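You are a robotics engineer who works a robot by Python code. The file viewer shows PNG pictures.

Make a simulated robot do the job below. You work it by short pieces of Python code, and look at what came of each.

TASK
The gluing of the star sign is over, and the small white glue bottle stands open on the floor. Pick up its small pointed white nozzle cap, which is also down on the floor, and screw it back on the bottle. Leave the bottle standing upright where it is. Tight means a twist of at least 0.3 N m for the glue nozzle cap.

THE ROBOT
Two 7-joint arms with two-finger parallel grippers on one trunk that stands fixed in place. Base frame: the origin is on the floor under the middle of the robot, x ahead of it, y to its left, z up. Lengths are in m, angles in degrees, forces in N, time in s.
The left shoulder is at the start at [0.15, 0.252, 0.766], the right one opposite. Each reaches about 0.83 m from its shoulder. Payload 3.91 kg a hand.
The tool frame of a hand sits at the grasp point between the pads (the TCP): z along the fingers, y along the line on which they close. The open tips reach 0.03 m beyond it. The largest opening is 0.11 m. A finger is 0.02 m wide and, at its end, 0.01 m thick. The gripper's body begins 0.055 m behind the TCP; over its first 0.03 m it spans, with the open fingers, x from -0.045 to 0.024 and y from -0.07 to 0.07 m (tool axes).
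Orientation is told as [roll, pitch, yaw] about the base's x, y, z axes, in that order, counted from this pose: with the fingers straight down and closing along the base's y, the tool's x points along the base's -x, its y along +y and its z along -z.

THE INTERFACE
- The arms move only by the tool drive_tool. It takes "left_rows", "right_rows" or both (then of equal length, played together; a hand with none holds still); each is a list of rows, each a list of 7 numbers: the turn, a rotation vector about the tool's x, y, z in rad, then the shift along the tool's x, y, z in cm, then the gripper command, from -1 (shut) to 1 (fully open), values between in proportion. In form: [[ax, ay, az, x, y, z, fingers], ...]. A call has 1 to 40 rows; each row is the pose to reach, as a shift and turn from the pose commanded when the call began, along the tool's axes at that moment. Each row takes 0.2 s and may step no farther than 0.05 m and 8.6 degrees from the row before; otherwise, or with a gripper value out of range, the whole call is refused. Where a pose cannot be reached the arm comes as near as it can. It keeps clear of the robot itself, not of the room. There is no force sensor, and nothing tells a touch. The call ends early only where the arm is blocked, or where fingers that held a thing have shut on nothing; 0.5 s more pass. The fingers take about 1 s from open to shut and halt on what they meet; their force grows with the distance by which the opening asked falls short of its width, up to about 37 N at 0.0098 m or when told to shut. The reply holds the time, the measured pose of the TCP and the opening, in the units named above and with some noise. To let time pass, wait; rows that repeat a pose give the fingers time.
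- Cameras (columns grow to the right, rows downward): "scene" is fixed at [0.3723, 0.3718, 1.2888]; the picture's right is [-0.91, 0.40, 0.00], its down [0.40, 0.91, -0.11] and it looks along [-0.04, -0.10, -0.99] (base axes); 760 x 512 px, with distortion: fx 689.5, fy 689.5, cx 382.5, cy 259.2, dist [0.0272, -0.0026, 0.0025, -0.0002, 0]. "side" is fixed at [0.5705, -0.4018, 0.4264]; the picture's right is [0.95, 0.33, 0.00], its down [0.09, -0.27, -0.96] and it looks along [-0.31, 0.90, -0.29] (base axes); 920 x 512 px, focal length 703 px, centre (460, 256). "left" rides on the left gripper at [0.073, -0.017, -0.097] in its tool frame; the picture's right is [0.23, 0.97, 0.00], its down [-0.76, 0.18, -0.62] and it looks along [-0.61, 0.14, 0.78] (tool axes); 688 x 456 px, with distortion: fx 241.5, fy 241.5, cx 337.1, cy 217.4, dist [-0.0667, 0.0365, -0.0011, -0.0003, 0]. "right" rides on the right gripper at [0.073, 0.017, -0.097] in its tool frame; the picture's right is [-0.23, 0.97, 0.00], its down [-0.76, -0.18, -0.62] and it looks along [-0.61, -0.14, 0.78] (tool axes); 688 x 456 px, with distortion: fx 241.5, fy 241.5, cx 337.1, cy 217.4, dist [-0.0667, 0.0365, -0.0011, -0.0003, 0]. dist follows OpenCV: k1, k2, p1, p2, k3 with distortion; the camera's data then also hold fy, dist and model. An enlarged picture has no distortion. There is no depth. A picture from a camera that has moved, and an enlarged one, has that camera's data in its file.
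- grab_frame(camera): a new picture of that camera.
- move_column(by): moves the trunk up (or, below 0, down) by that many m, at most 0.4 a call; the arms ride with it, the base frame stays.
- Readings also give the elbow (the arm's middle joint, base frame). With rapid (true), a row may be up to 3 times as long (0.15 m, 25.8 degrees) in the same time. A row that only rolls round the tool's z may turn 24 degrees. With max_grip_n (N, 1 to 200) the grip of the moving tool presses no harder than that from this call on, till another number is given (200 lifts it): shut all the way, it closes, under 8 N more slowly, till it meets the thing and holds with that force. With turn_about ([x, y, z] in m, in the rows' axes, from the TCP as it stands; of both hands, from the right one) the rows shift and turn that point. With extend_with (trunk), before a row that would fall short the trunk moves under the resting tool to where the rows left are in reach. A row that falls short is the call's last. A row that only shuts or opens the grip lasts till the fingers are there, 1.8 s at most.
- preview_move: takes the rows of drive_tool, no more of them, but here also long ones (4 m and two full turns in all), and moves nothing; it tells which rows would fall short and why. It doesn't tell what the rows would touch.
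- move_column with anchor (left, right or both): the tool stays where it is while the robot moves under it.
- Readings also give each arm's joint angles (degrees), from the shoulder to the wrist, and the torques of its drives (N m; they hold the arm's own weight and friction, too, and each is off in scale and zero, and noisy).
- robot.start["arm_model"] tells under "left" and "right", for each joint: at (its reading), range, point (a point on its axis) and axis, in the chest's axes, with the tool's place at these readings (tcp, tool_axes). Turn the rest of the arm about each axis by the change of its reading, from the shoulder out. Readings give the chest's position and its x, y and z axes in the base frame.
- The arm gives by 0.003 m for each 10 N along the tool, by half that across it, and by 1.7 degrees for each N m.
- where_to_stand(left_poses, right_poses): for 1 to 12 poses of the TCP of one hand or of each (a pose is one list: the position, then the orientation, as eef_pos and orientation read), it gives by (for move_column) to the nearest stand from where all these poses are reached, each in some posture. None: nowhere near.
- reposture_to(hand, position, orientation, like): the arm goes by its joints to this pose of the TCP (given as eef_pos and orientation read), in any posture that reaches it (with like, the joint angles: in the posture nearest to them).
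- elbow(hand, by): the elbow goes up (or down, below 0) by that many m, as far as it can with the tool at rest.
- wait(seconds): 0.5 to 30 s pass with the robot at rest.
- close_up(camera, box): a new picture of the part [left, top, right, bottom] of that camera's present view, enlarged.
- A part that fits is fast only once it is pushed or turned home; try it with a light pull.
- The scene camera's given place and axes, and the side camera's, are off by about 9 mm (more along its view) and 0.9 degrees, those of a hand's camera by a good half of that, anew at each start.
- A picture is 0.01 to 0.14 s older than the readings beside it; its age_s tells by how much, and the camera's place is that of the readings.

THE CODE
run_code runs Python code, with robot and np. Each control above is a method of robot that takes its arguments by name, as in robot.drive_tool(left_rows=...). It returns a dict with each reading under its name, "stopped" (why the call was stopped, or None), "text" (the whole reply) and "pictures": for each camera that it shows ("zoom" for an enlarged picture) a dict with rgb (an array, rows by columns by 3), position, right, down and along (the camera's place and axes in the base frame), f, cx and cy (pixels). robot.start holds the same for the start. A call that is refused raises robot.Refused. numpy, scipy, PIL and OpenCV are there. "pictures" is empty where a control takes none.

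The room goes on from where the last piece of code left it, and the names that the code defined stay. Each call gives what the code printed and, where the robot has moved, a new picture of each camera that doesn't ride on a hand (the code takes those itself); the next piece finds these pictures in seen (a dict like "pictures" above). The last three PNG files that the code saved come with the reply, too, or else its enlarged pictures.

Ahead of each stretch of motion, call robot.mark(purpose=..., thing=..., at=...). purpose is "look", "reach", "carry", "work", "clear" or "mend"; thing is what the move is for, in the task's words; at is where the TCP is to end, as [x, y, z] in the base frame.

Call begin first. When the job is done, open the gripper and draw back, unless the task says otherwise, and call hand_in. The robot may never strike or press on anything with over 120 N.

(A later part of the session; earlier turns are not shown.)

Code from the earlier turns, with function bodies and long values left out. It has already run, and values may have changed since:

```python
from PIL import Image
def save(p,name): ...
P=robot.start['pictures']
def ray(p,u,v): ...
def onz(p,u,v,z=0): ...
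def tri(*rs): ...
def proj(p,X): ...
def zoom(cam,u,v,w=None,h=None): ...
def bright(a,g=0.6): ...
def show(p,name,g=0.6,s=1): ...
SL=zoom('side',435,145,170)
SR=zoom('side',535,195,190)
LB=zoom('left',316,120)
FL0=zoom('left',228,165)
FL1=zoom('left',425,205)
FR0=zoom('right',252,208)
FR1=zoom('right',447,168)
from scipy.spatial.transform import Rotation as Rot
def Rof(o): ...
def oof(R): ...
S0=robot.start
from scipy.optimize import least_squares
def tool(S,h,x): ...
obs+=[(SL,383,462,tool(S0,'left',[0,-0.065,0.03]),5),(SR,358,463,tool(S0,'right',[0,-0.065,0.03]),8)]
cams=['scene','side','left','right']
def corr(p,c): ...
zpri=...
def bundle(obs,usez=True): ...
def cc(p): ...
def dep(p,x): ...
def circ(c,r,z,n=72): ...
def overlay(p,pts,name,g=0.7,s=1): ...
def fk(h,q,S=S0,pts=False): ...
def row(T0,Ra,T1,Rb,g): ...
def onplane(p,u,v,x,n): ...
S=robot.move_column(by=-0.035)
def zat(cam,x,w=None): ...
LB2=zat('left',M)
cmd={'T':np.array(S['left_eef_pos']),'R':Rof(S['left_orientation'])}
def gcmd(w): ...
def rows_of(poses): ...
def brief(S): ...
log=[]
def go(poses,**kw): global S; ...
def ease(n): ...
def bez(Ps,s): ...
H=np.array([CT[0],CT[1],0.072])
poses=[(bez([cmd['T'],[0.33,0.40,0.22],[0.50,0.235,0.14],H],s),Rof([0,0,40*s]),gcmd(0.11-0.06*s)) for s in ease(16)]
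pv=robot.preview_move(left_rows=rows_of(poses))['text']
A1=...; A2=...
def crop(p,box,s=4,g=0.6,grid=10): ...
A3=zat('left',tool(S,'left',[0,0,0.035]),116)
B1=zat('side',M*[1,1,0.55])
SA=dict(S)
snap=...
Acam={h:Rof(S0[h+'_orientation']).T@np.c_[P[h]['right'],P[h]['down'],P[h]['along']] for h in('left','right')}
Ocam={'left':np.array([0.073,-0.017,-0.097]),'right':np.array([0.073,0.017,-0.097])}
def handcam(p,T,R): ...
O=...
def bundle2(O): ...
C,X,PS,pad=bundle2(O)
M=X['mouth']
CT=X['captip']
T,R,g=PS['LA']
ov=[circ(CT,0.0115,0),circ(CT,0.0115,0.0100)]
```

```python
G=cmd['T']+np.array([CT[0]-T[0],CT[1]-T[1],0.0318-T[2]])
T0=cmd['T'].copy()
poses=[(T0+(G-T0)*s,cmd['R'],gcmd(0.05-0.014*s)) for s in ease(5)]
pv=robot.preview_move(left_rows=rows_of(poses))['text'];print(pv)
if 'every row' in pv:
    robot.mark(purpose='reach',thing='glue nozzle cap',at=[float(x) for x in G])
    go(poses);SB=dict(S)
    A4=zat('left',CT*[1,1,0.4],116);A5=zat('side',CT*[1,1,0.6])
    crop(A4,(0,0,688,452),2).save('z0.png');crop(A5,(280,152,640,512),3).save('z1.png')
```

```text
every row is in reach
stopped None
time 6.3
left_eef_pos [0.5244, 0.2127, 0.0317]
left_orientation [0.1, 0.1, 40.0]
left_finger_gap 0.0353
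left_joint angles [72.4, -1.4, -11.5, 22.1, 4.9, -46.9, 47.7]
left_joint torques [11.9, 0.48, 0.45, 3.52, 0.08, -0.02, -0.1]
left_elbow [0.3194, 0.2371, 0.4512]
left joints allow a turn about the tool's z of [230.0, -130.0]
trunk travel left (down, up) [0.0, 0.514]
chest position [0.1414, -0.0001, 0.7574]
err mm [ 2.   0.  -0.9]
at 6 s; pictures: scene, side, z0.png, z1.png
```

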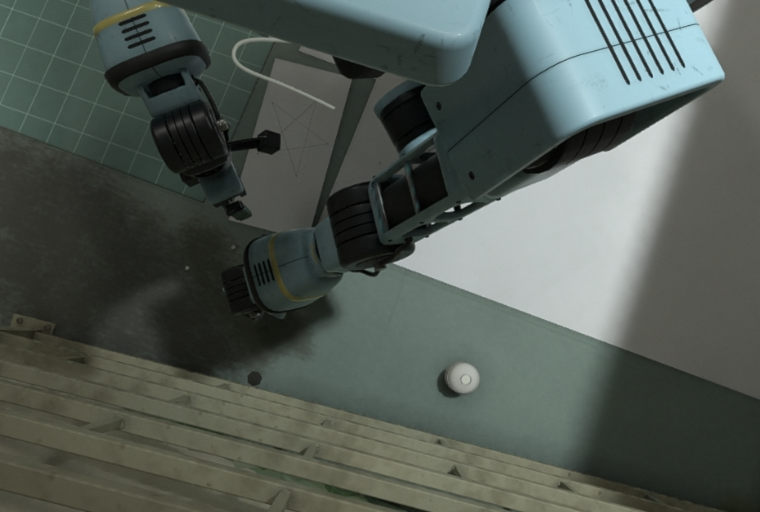

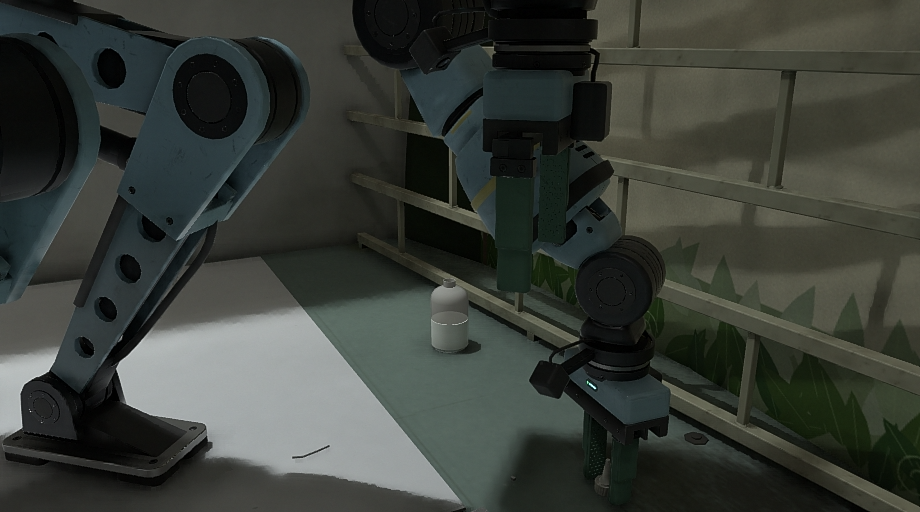

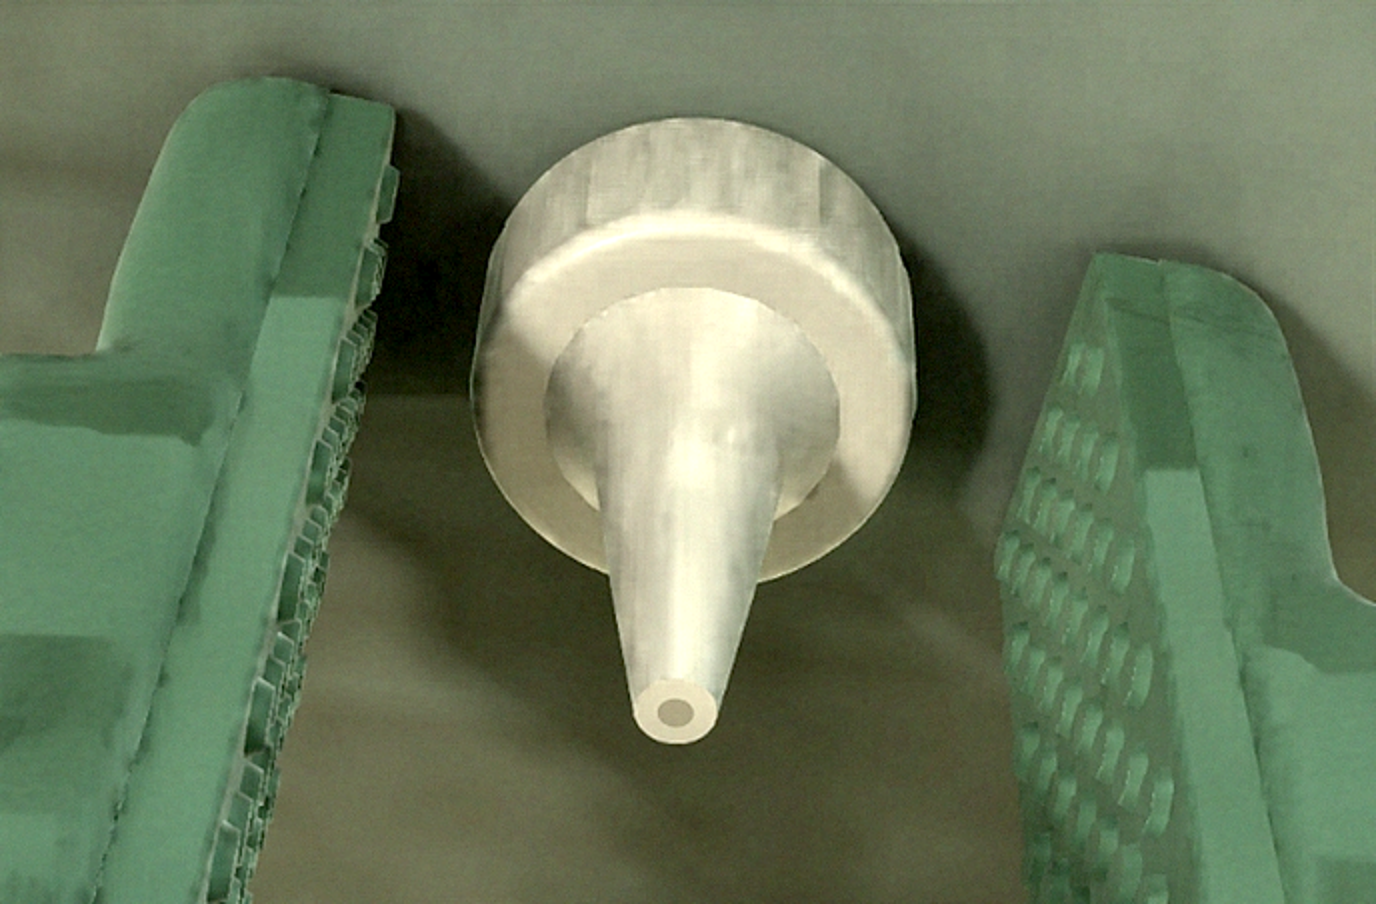

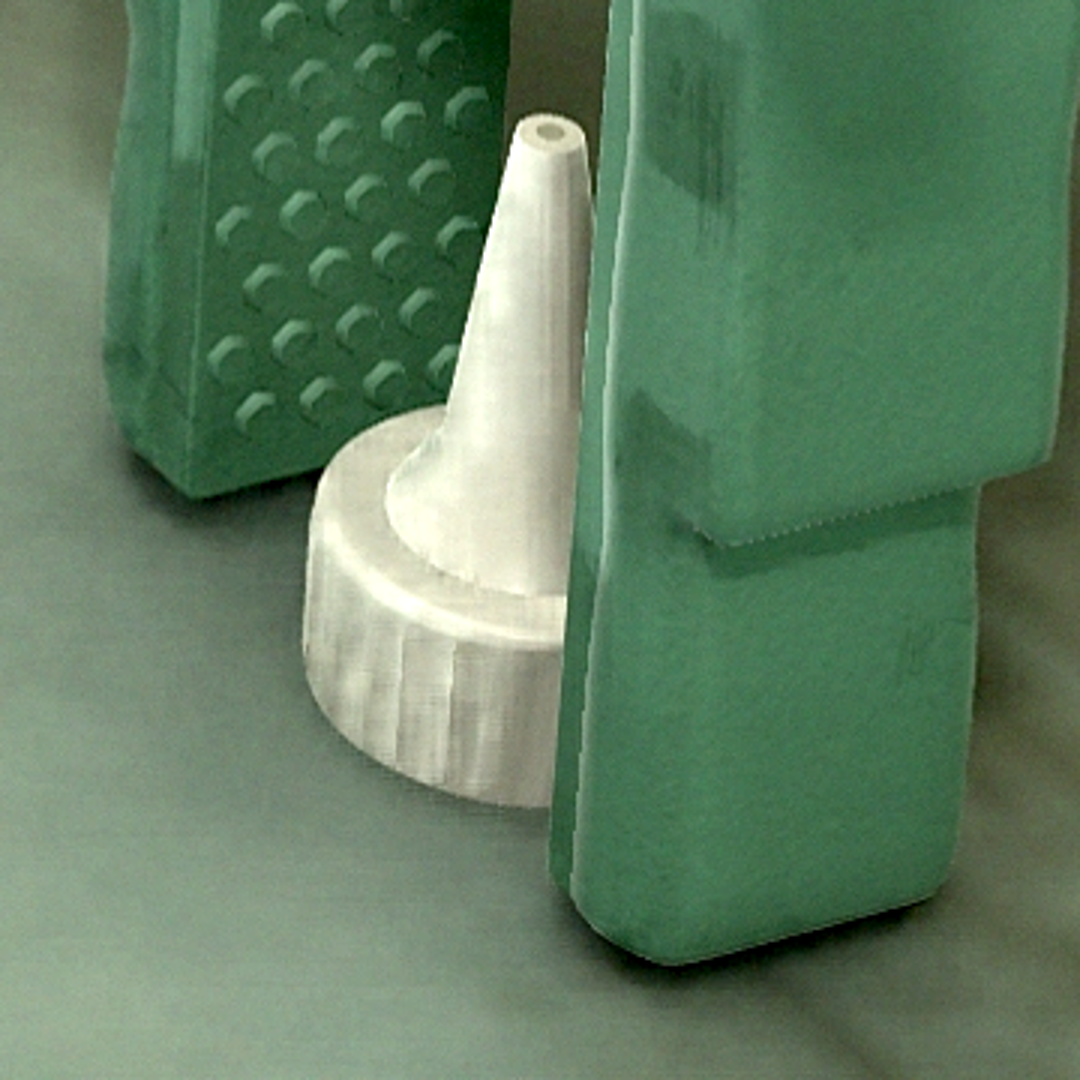

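```python
snap['LB']=(SB,'left')
O+=[(A4,'LB',675.5/2,713/2,'captip',1),(A5,'LB',280+550/3,152+132/3,'captip',1),
(A4,'LB',396/2,106/2,(1,-1),2),(A4,'LB',1094/2,250/2,(1,1),2),(A4,'LB',993/2,553/2,(-1,1),2),
(A5,'LB',280+190/3,152+500/3,(1,1),1.5),(A5,'LB',280+549/3,152+872/3,(1,-1),2)]
C,X,PS,pad=bundle2(O);M=X['mouth'];CT=X['captip']
T,R,g=PS['LB'];print('cap rel',np.round(1000*(CT-T),1),'tool',np.round(1000*R.T@(CT-T),1))
```

```text
scene [ 5.6 -7.1 -6.3] [0.21 0.17 0.38]
side [ 2.7  1.9 -6.9] [0.01 0.66 0.11]
left [ 5.3 -0.3 -2.6] [-0.24 -0.67  0.2 ]
right [-3.7 -2.5 -2.3] [-0.35  0.04  0.28]
L0 [-0.2  0.2 -0.2] [-0.01 -0.   -0.  ] [0.2368 0.5118 0.2791]
R0 [-0.4 -0.4 -0.2] [-0.   -0.02 -0.  ] [0.4763 0.0589 0.3429]
L1 [ 0.3 -0.4  0.1] [-0.01 -0.01 -0.  ] [0.2367 0.5119 0.2451]
LA [ 0.7  0.4 -0. ] [-0.01 -0.01  0.01] [0.5261 0.2124 0.0714]
LB [-0.4  0.3 -0.2] [-0. -0.  0.] [0.524  0.213  0.0315]
pad [ 0.32 -0.01  0.13]
{'captip': [0.5238, 0.2116, 0.0345], 'crumb': [0.4317, 0.1995, 0.0023], 'crumb2': [0.5487, 0.0987, 0.0024], 'crumb3': [0.6426, 0.1001, 0.0028], 'mouth': [0.2612, 0.4925, 0.1013], 'washer': [0.6084, 0.3401, 0.0031], 'wire': [0.2265, 0.1911, 0.003], 'wire0': [0.1996, 0.1583, 0.0029]}
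cost 18.003102474866733 [-0.3 -0.  -0.1 -0.2  0.1  0.4 -0.2 -0.3  0.4  0.1  0.   0.5 -0.3  0.
  0.2 -0.   0.   0.2 -0.  -0.3 -0.3  0.2  0.6  0.7 -0.5  0.5  0.3  0.3
  0.1 -0.7  0.3  0.3 -0.   0.4 -0.2 -0.2  0.4  0.2  0.5 -0.1  0.   0.
  0.2  0.2 -0.4 -0.2 -0.4  1.   0.3 -0.6 -0.7  1.  -0.2  0.3 -0.3 -0.2
  0.4 -0.  -0.1  0.6  0.  -0.7 -0.  -0.6 -0.1 -0.2  0.3 -0.3  0.2 -0.2
  0.1  0.1 -0.2 -0.1 -0.2  0.1  0.1 -0.7  0.1 -0.1 -0.1 -0.2 -0.   0.3
  0.4 -1.1 -1.1  0.6  0.1 -0.  -0.  -0.  -0.  -0.3  0.2 -0.3  0.3  0.
  0.1 -0.2 -0.2  0.1]
cap rel [-0.2 -1.3  3. ] tool [ 1.  -0.9 -3. ]
at 6 s; pictures: none, as the robot has not moved
```

```python
G=cmd['T']+np.array([-0.0002,-0.0012,0.0004])
robot.mark(purpose='reach',thing='glue nozzle cap',at=[float(x) for x in G])
go([(G,cmd['R'],gcmd(0.030)),(G,cmd['R'],-1)]);SC=dict(S)
A6=zat('left',CT*[1,1,0.4],116);A7=zat('side',CT*[1,1,0.6])
crop(A6,(0,0,688,452),2).save('z0.png');crop(A7,(280,152,640,512),3).save('z1.png')
```

```text
stopped None
time 7.0
left_eef_pos [0.5237, 0.2116, 0.0331]
left_orientation [0.1, 0.0, 40.0]
left_finger_gap 0.0219
left_joint angles [71.9, -1.4, -11.5, 23.2, 4.7, -47.5, 47.9]
left_joint torques [12.0, 0.04, 0.22, 3.17, -0.02, -0.02, -0.05]
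left_elbow [0.3205, 0.2372, 0.4526]
left joints allow a turn about the tool's z of [230.0, -130.0]
trunk travel left (down, up) [0.0, 0.514]
chest position [0.1414, -0.0001, 0.7574]
err mm [1.5 0.1 0.1]
at 7 s; pictures: scene, side, z0.png, z1.png
```

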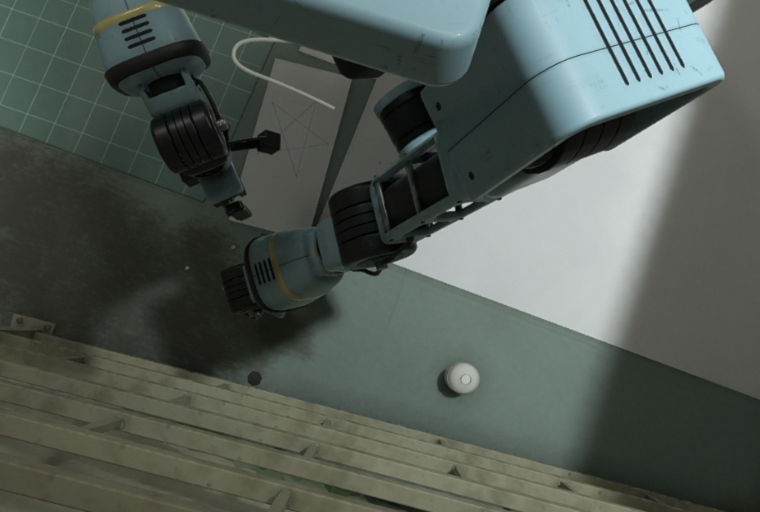

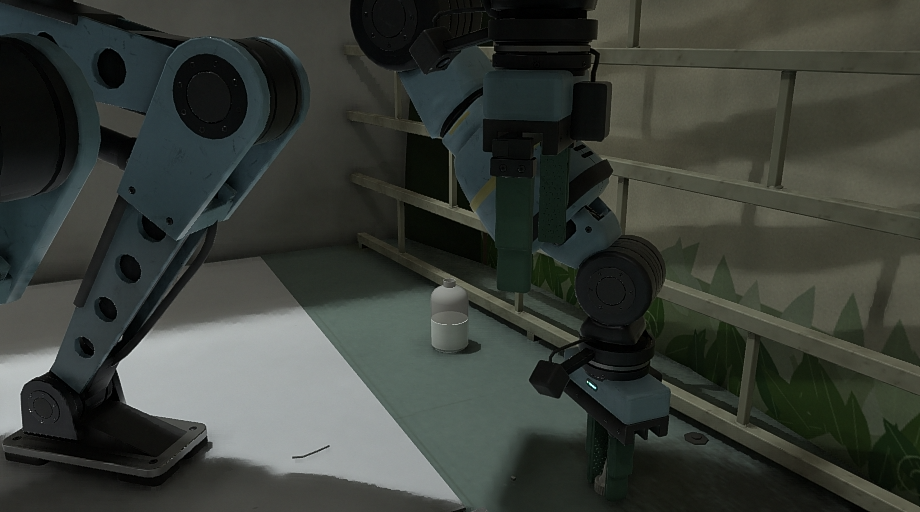

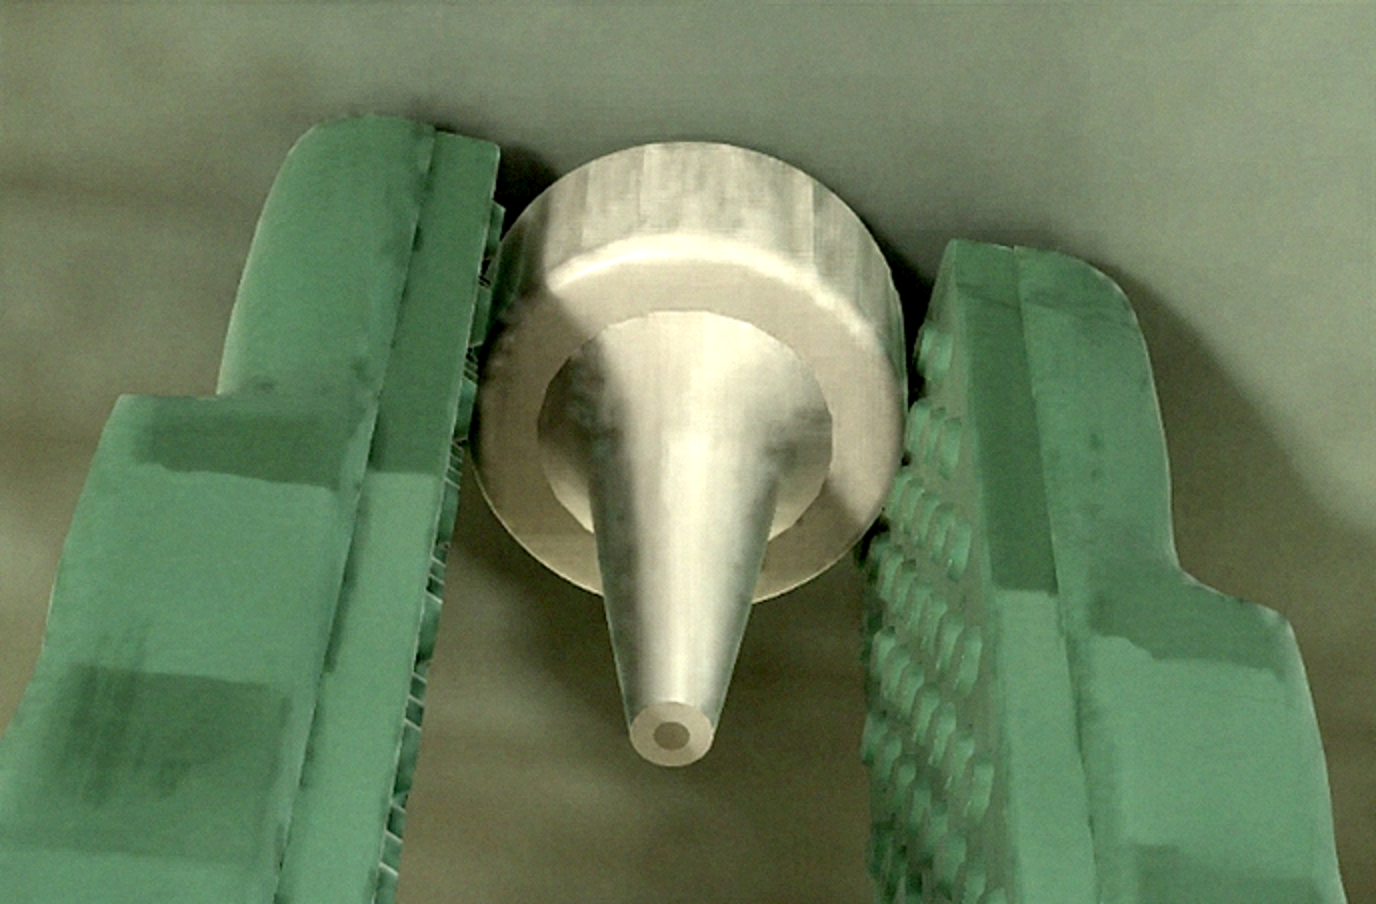

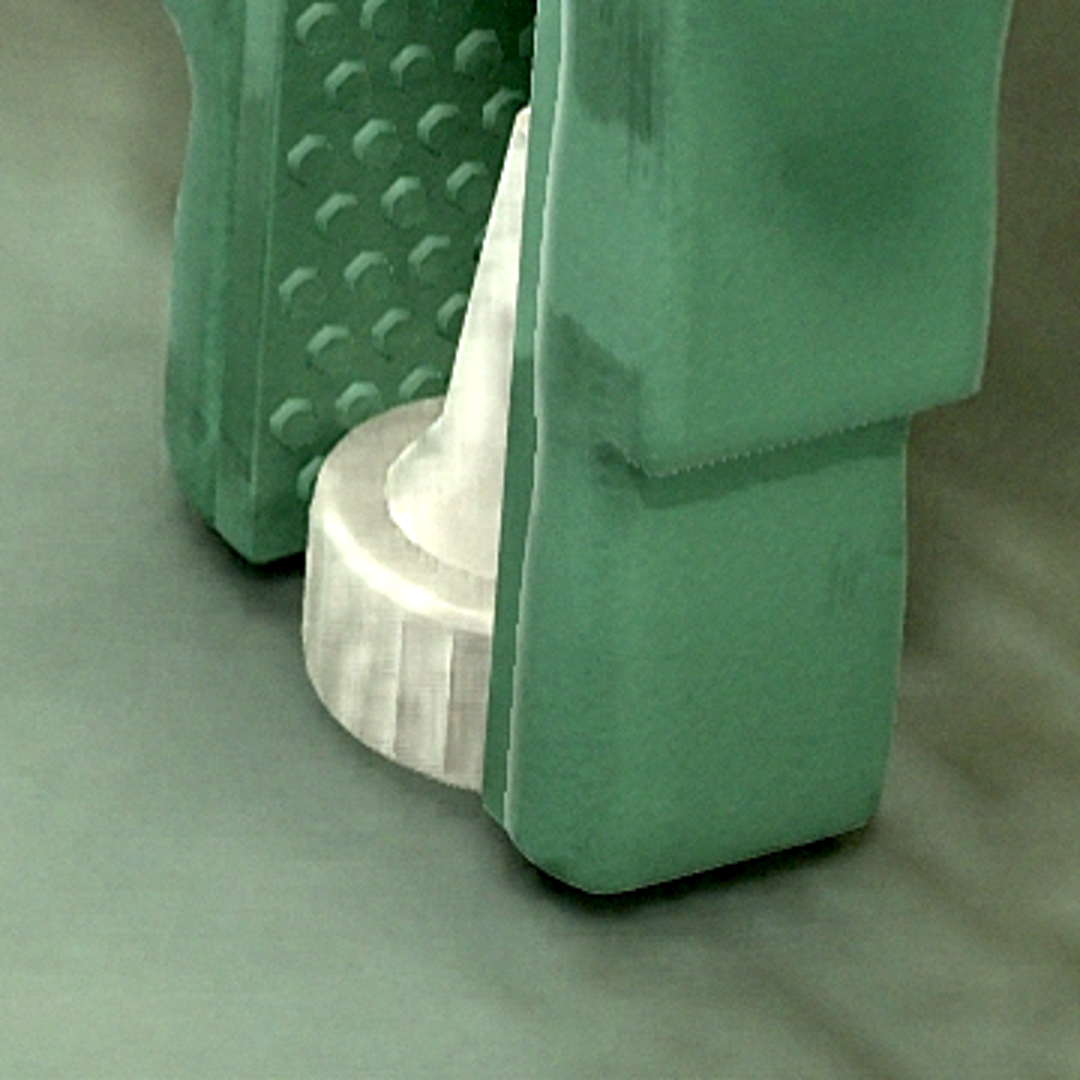

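```python
bias=np.array([0.0010,0,-0.0005])
H=np.array([M[0],M[1],0.146])-bias
n=21;t=np.arange(1,n+1)/n
poses=[(bez([cmd['T'],[0.50,0.22,0.14],[0.29,0.43,0.19],H],s),Rof([0,0,40+135*(0.5*s+0.5*tt)]),-1) for s,tt in zip(ease(n),t)]
rr=rows_of(poses)
pv=robot.preview_move(left_rows=rr)['text'];print(pv)
for y in (185,200,215): print(y,robot.preview_move(left_rows=rows_of(poses+[(H,Rof([0,0,y]),-1)]))['text'])
if 'every row' in pv:
    robot.mark(purpose='carry',thing='glue nozzle cap',at=[float(x) for x in H+bias])
    go(poses);SD=dict(S)
    D1=zat('left',M+[0,0,0.005],170);D2=zat('side',M+[0,0,0.005]);D3=zat('left',tool(S,'left',[0,0,0.027]),116)
    crop(D1,(0,0,688,452),2).save('z0.png');crop(D2,(280,50,640,410),3).save('z1.png');crop(D3,(0,0,688,452),2).save('z2.png')
```

```text
every row is in reach
185 every row is in reach
200 every row is in reach
215 every row is in reach
stopped None
time 11.6
left_eef_pos [0.2599, 0.4919, 0.1445]
left_orientation [0.0, 0.1, 175.2]
left_finger_gap 0.0219
left_joint angles [31.7, -3.9, 51.3, 93.0, 10.2, -80.1, 122.7]
left_joint torques [0.29, 4.66, 1.8, 4.87, -0.02, 0.01, -0.06]
left_elbow [0.083, 0.2525, 0.4201]
left joints allow a turn about the tool's z of [360.0, -30.0]
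trunk travel left (down, up) [0.0, 0.514]
chest position [0.1414, -0.0001, 0.7574]
err mm [-0.3 -0.6 -2. ]
at 12 s; pictures: scene, side, z0.png, z1.png, z2.png
```

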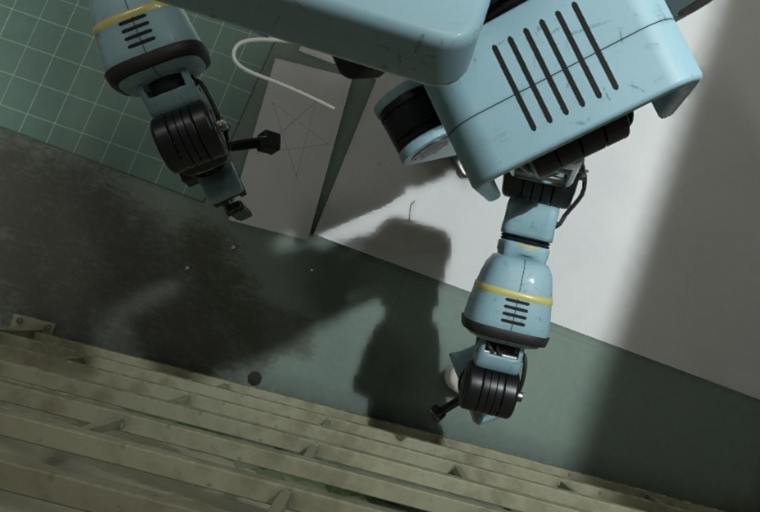

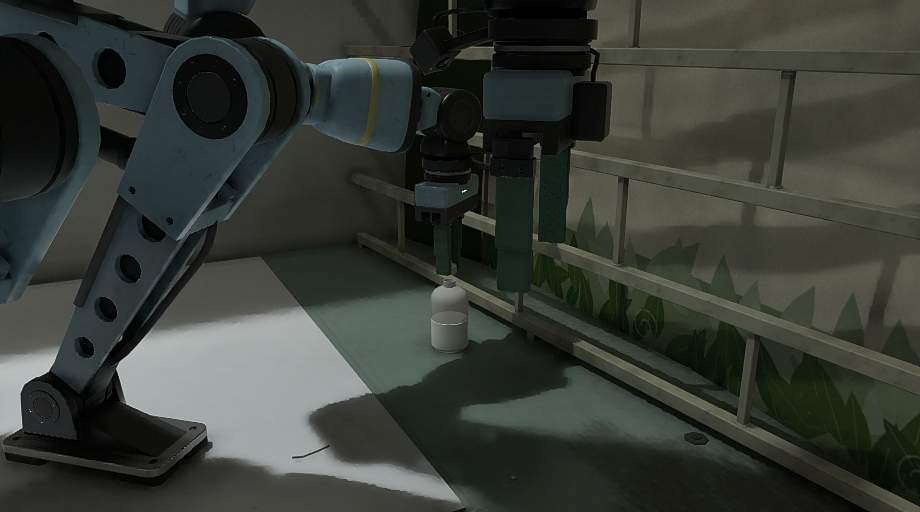

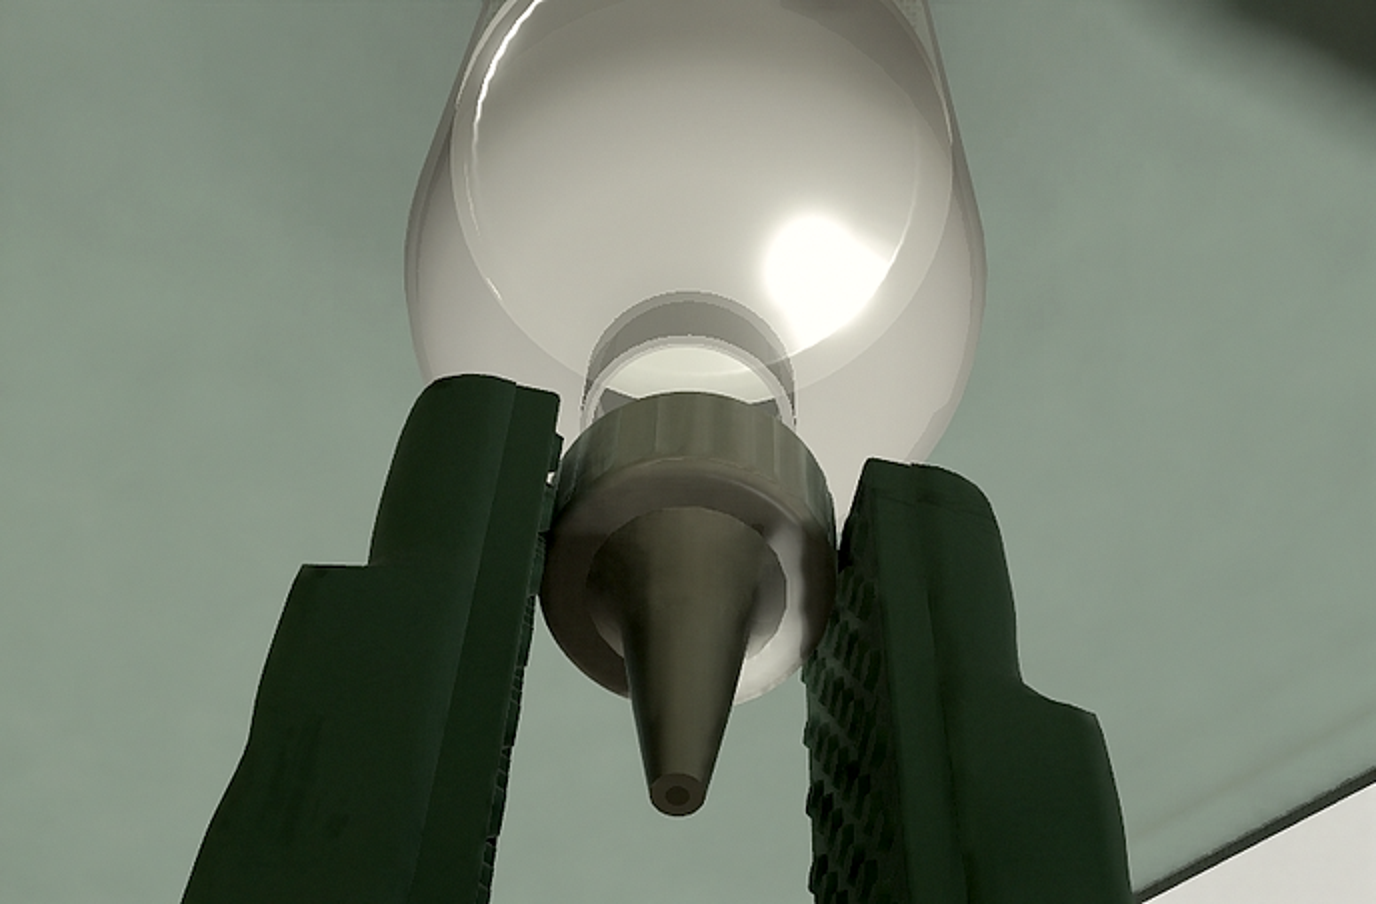

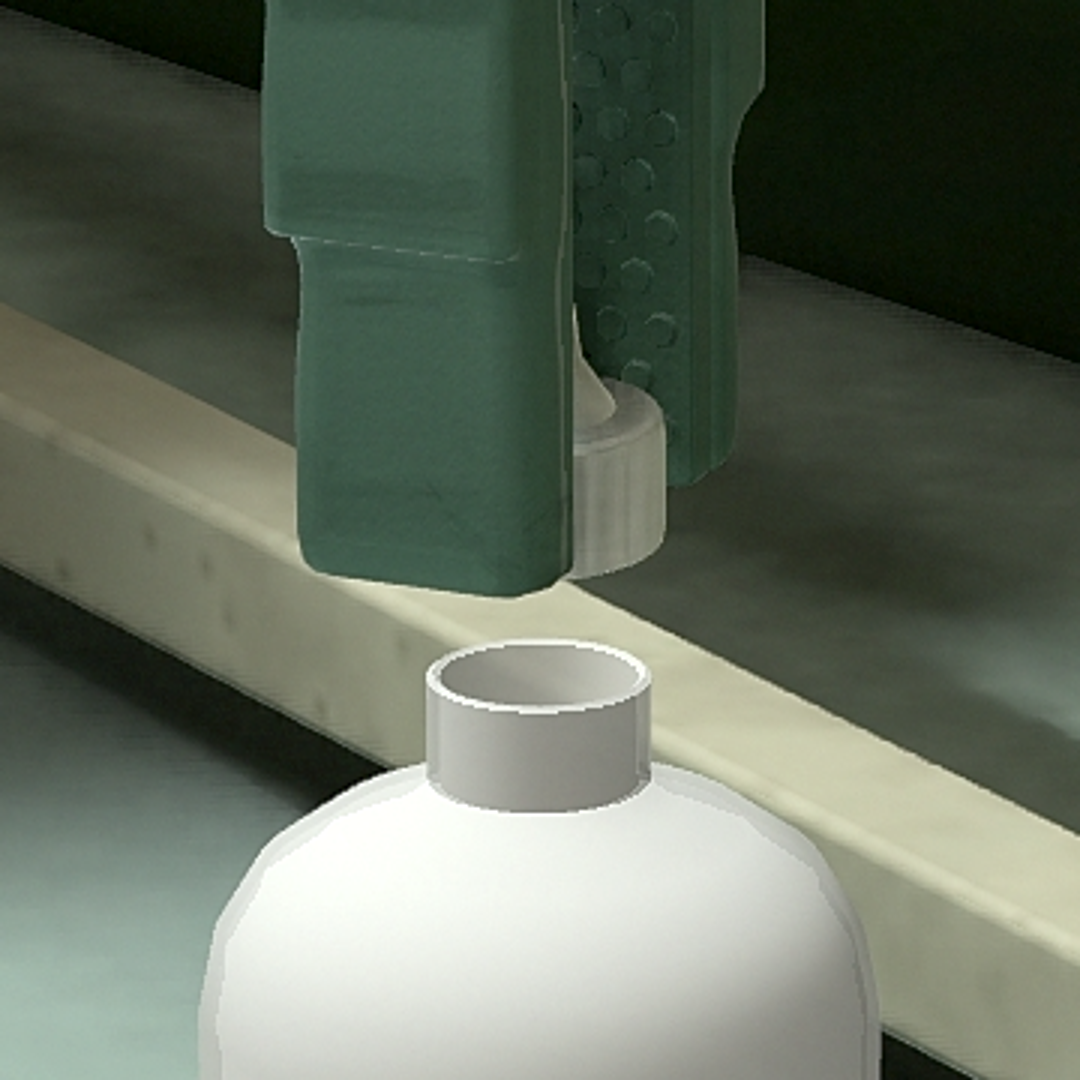

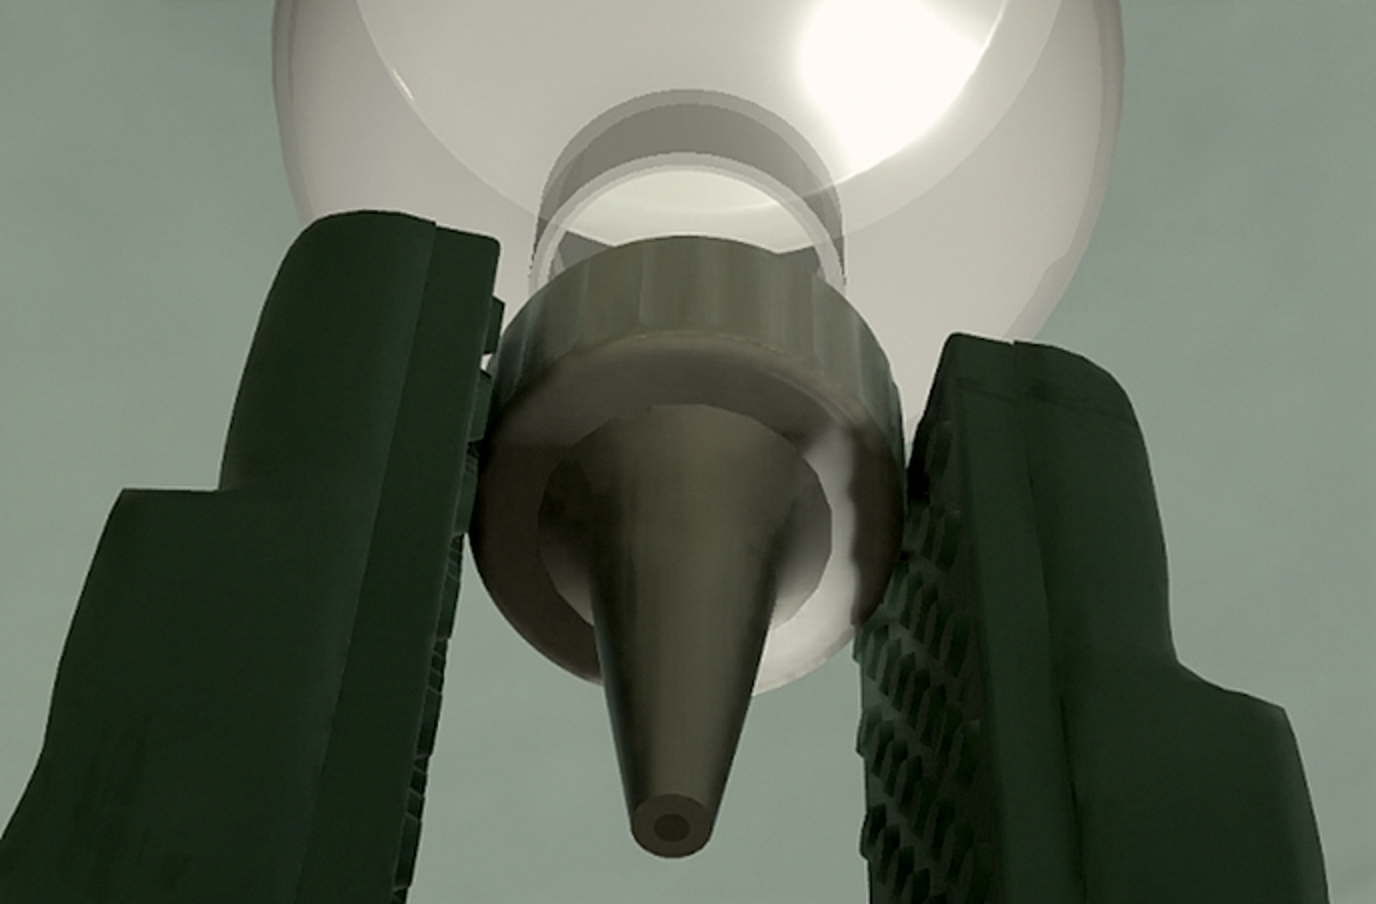

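```python
TD=np.array(SD['left_eef_pos']);RD=Rof(SD['left_orientation'])
def ext(p,c,r):
    uv=proj(cc(p),circ(c,r,c[2],361));return uv
rn,rc=0.0089,0.01125
def resD(x):
    m=x[:3];c=x[3:6];T=TD+x[6:9];h=handcam(D3,T,RD);r=[]
    uv=ext(h,m,rn)*2; r+=[uv[:,1].min()-153,(uv[:,0].min()+uv[:,0].max())/2-687.7]
    uv=ext(h,c,rc)*2; r+=[uv[:,1].min()-236]
    uv=ext(h,c+[0,0,0.009],rc)*2; r+=[(uv[:,0].min()+uv[:,0].max())/2-687]
    r+=list(proj(cc(h),c+[0,0,CT[2]])[0]*2-[672,828])
    r=[a/2 for a in r]
    uv=(ext(D2,m,rn)-[280,50])*3; r+=list(((uv.min(0)+uv.max(0))/2-[538.5,676.5])/2)
    uv=(ext(D2,c,rc)-[280,50])*3; r+=[(uv[:,0].max()-666)/2,(np.hypot(*(uv-[575,579]).T).min())/2]
    r+=list(((proj(cc(D2),T+RD@[0.0098,-0.0115,0.0301])[0]-[280,50])*3-[692,488])/4)
    r+=list((m-M)/0.001)+list(x[6:9]/0.001)+list((RD.T@(c-T)-[0,0,0.0322])/[0.0007,0.0003,0.0007])
    return np.array(r)
s=least_squares(resD,np.r_[M,TD-[0,0,0.032],0,0,0],x_scale=1e-3)
m,c,T=s.x[:3],s.x[3:6],TD+s.x[6:]
print(np.round(s.fun,1));print(m,c,T,'mouth-cap',np.round(1000*(m-c),2),'cap in tool',np.round(1000*RD.T@(c-T),2))
ov=[circ(m,rn,m[2]),circ(m,rn,m[2]-0.0085),circ(c,rc,c[2])]
overlay(handcam(D3,T,RD),ov,'z0.png',s=2);overlay(D2,ov,'z1.png',s=2)
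print(robot.preview_move(left_rows=rows_of([(cmd['T']-[0,0,0.025],Rof([0,0,175-a]),-1) for a in (0,90,170)]))['text'])
```

```text
[ 0.6  0.  -0.9  0.1 -0.3  0.3  0.8  0.4 -0.6  0.4  0.1 -0.1  0.   0.
 -0.2  0.   0.1  0.6  0.2  0.4 -0.2]
[0.26120492 0.49254174 0.10114702] [0.26010579 0.49186564 0.113039  ] [0.2599022  0.49199798 0.1450657 ] mouth-cap [  1.1    0.68 -11.89] cap in tool [ 0.16  0.11 32.03]
every row is in reach
at 12 s; pictures: scene, side, z0.png, z1.png
```

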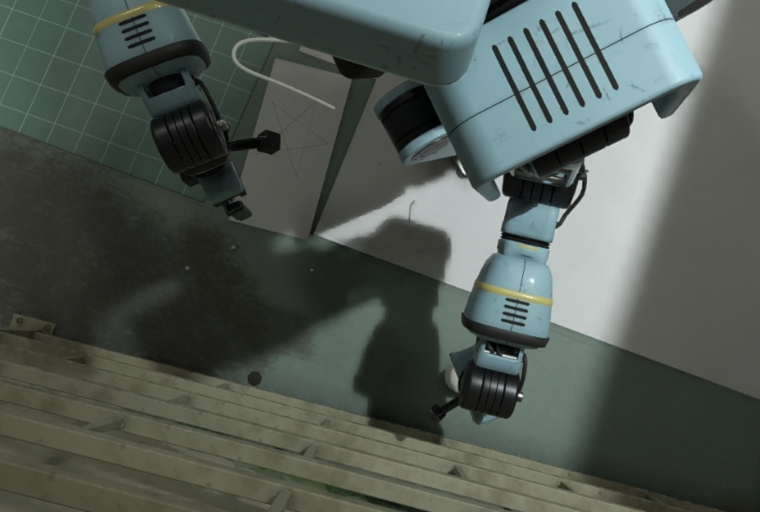

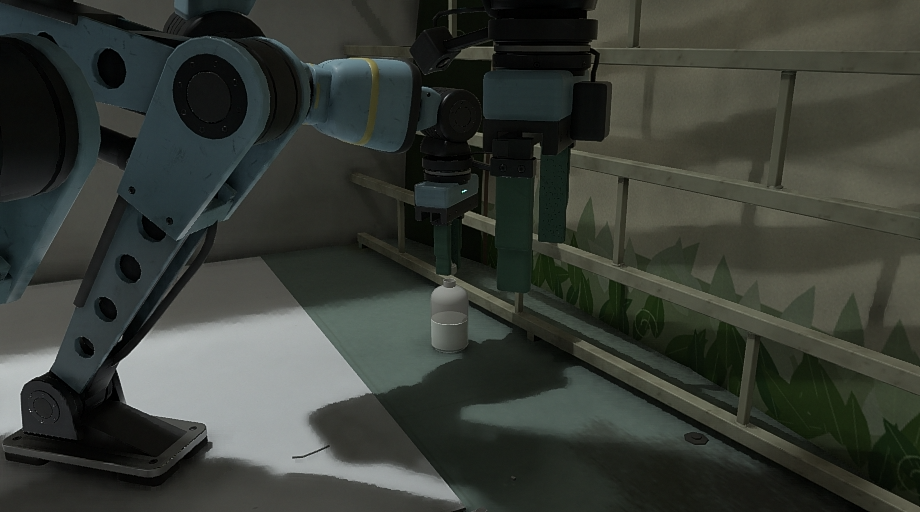

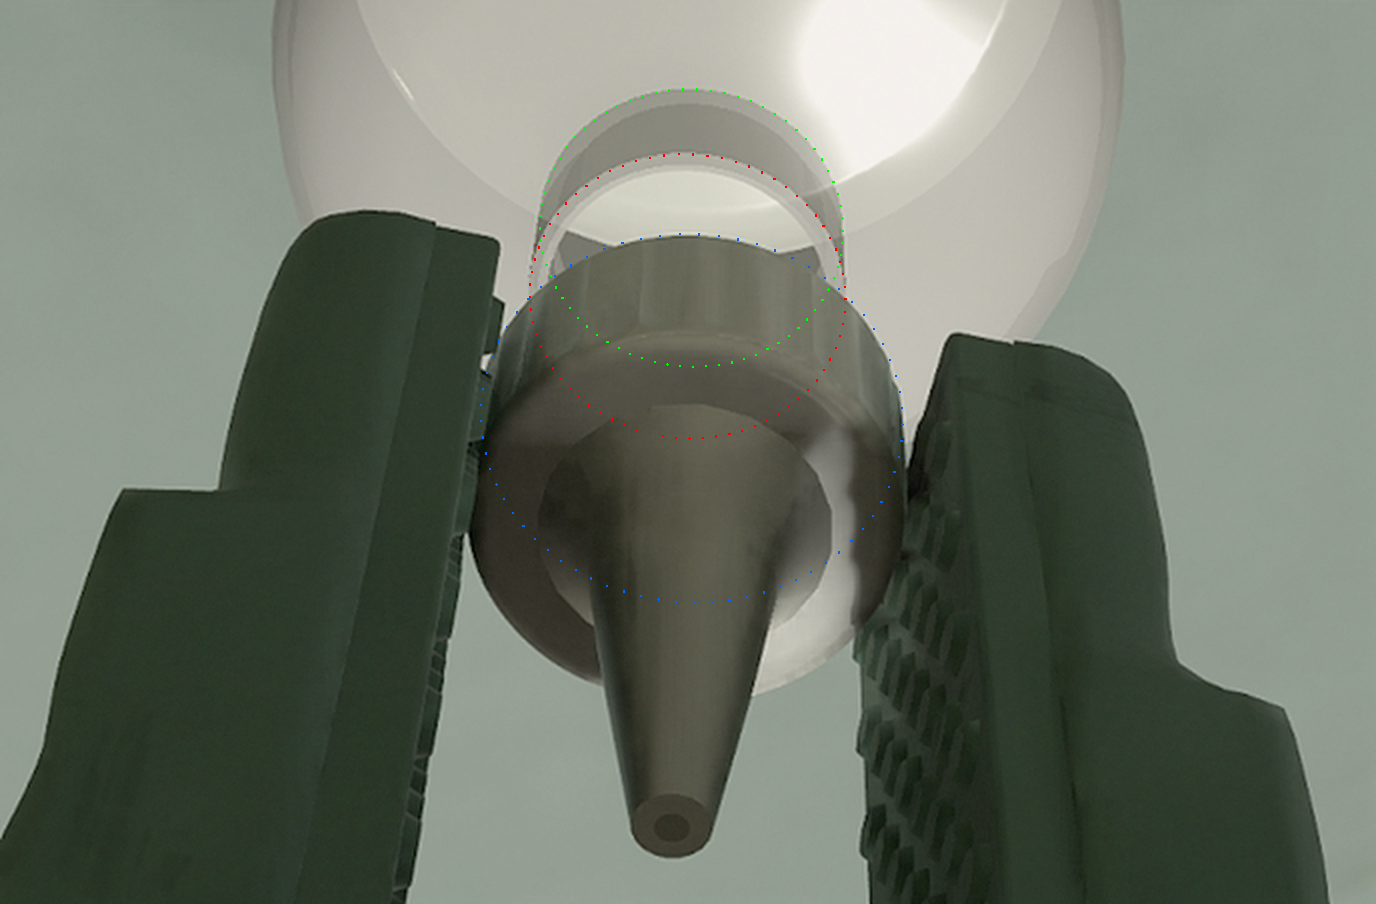

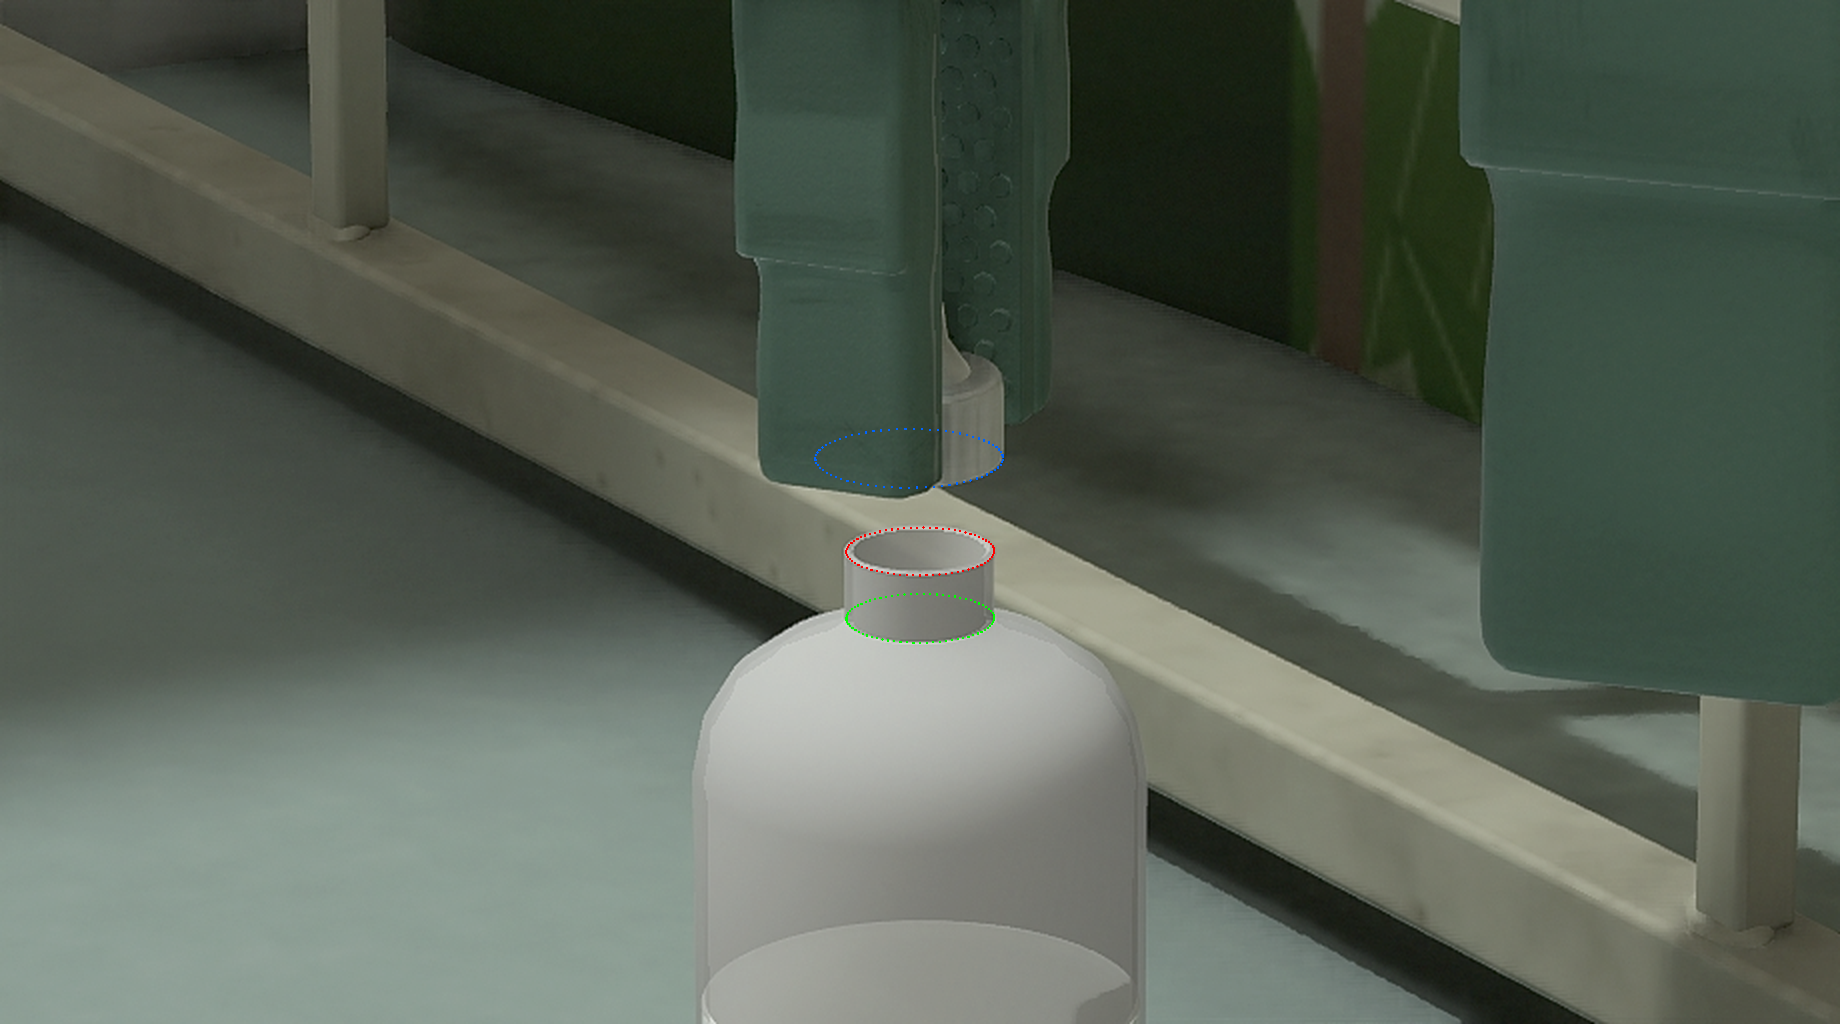

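```python
tau0=np.array(SD['left_joint torques'])
def force(S):
    T,R,J=fk('left',S['left_joint angles'],S,True);c=T+R@[0,0,0.03]
    Jv=np.array([np.cross(a,c-p) for p,a in J]);d=np.array(S['left_joint torques'])-tau0
    F=np.linalg.lstsq(Jv[:6],d[:6],rcond=None)[0];print('force by hand',np.round(F,1),'j7',S['left_joint torques'][6]);return F
def look(name='z'):
    a=zoom('side',*proj(cc(P['side']),M-[0,0,0.035])[0],170);b=zoom('left',*hc,116);c_=zoom('side',*proj(cc(P['side']),M+[0,0,0.005])[0])
    show(a,'z0.png',0.8);crop(c_,(280,50,640,410),3).save('z1.png');crop(b,(0,0,688,452),2).save('z2.png');return a,c_,b
hc=proj(cc(handcam(P['left'],TD,RD)),TD+RD@[0,0,0.027])[0]
T0=cmd['T'].copy();dxy=np.r_[(m-c)[:2],0];zc0=T0[2]-(c-m)[2]  # commanded z at which the cap's rim is level with the mouth
AX=T0+dxy
def at(dz): return np.r_[AX[:2],zc0+dz]
poses=[(T0+dxy*f-[0,0,d],Rof([0,0,y]),-1) for f,d,y in [(0.4,0.001,181),(0.8,0.003,189),(1,0.005,197),(1,0.0075,203),(1,0.010,205),(1,0.0125,205),(1,0.015,205),(1,0.017,205)]]
pv=robot.preview_move(left_rows=rows_of(poses))['text'];print(pv)
if 'every row' in pv:
    robot.mark(purpose='carry',thing='glue nozzle cap',at=[float(m[0]),float(m[1]),0.128])
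    go(poses);force(S);E1=look()
```

```text
every row is in reach
stopped None
time 13.3
left_eef_pos [0.2634, 0.4937, 0.1317]
left_orientation [-0.1, 0.2, -155.1]
left_finger_gap 0.0219
left_joint angles [38.8, -7.3, 59.6, 89.2, 4.0, -78.4, 144.4]
left_joint torques [0.79, 3.5, 0.59, 3.73, -0.08, 0.09, -0.05]
left_elbow [0.1208, 0.237, 0.4102]
left joints allow a turn about the tool's z of [360.0, -20.0]
trunk travel left (down, up) [0.0, 0.514]
chest position [0.1413, -0.0003, 0.7574]
err mm [2.1 0.5 2.2]
force by hand [ 1.7 -0.4 -4.6] j7 -0.05
at 13 s; pictures: scene, side, z0.png, z1.png, z2.png
```

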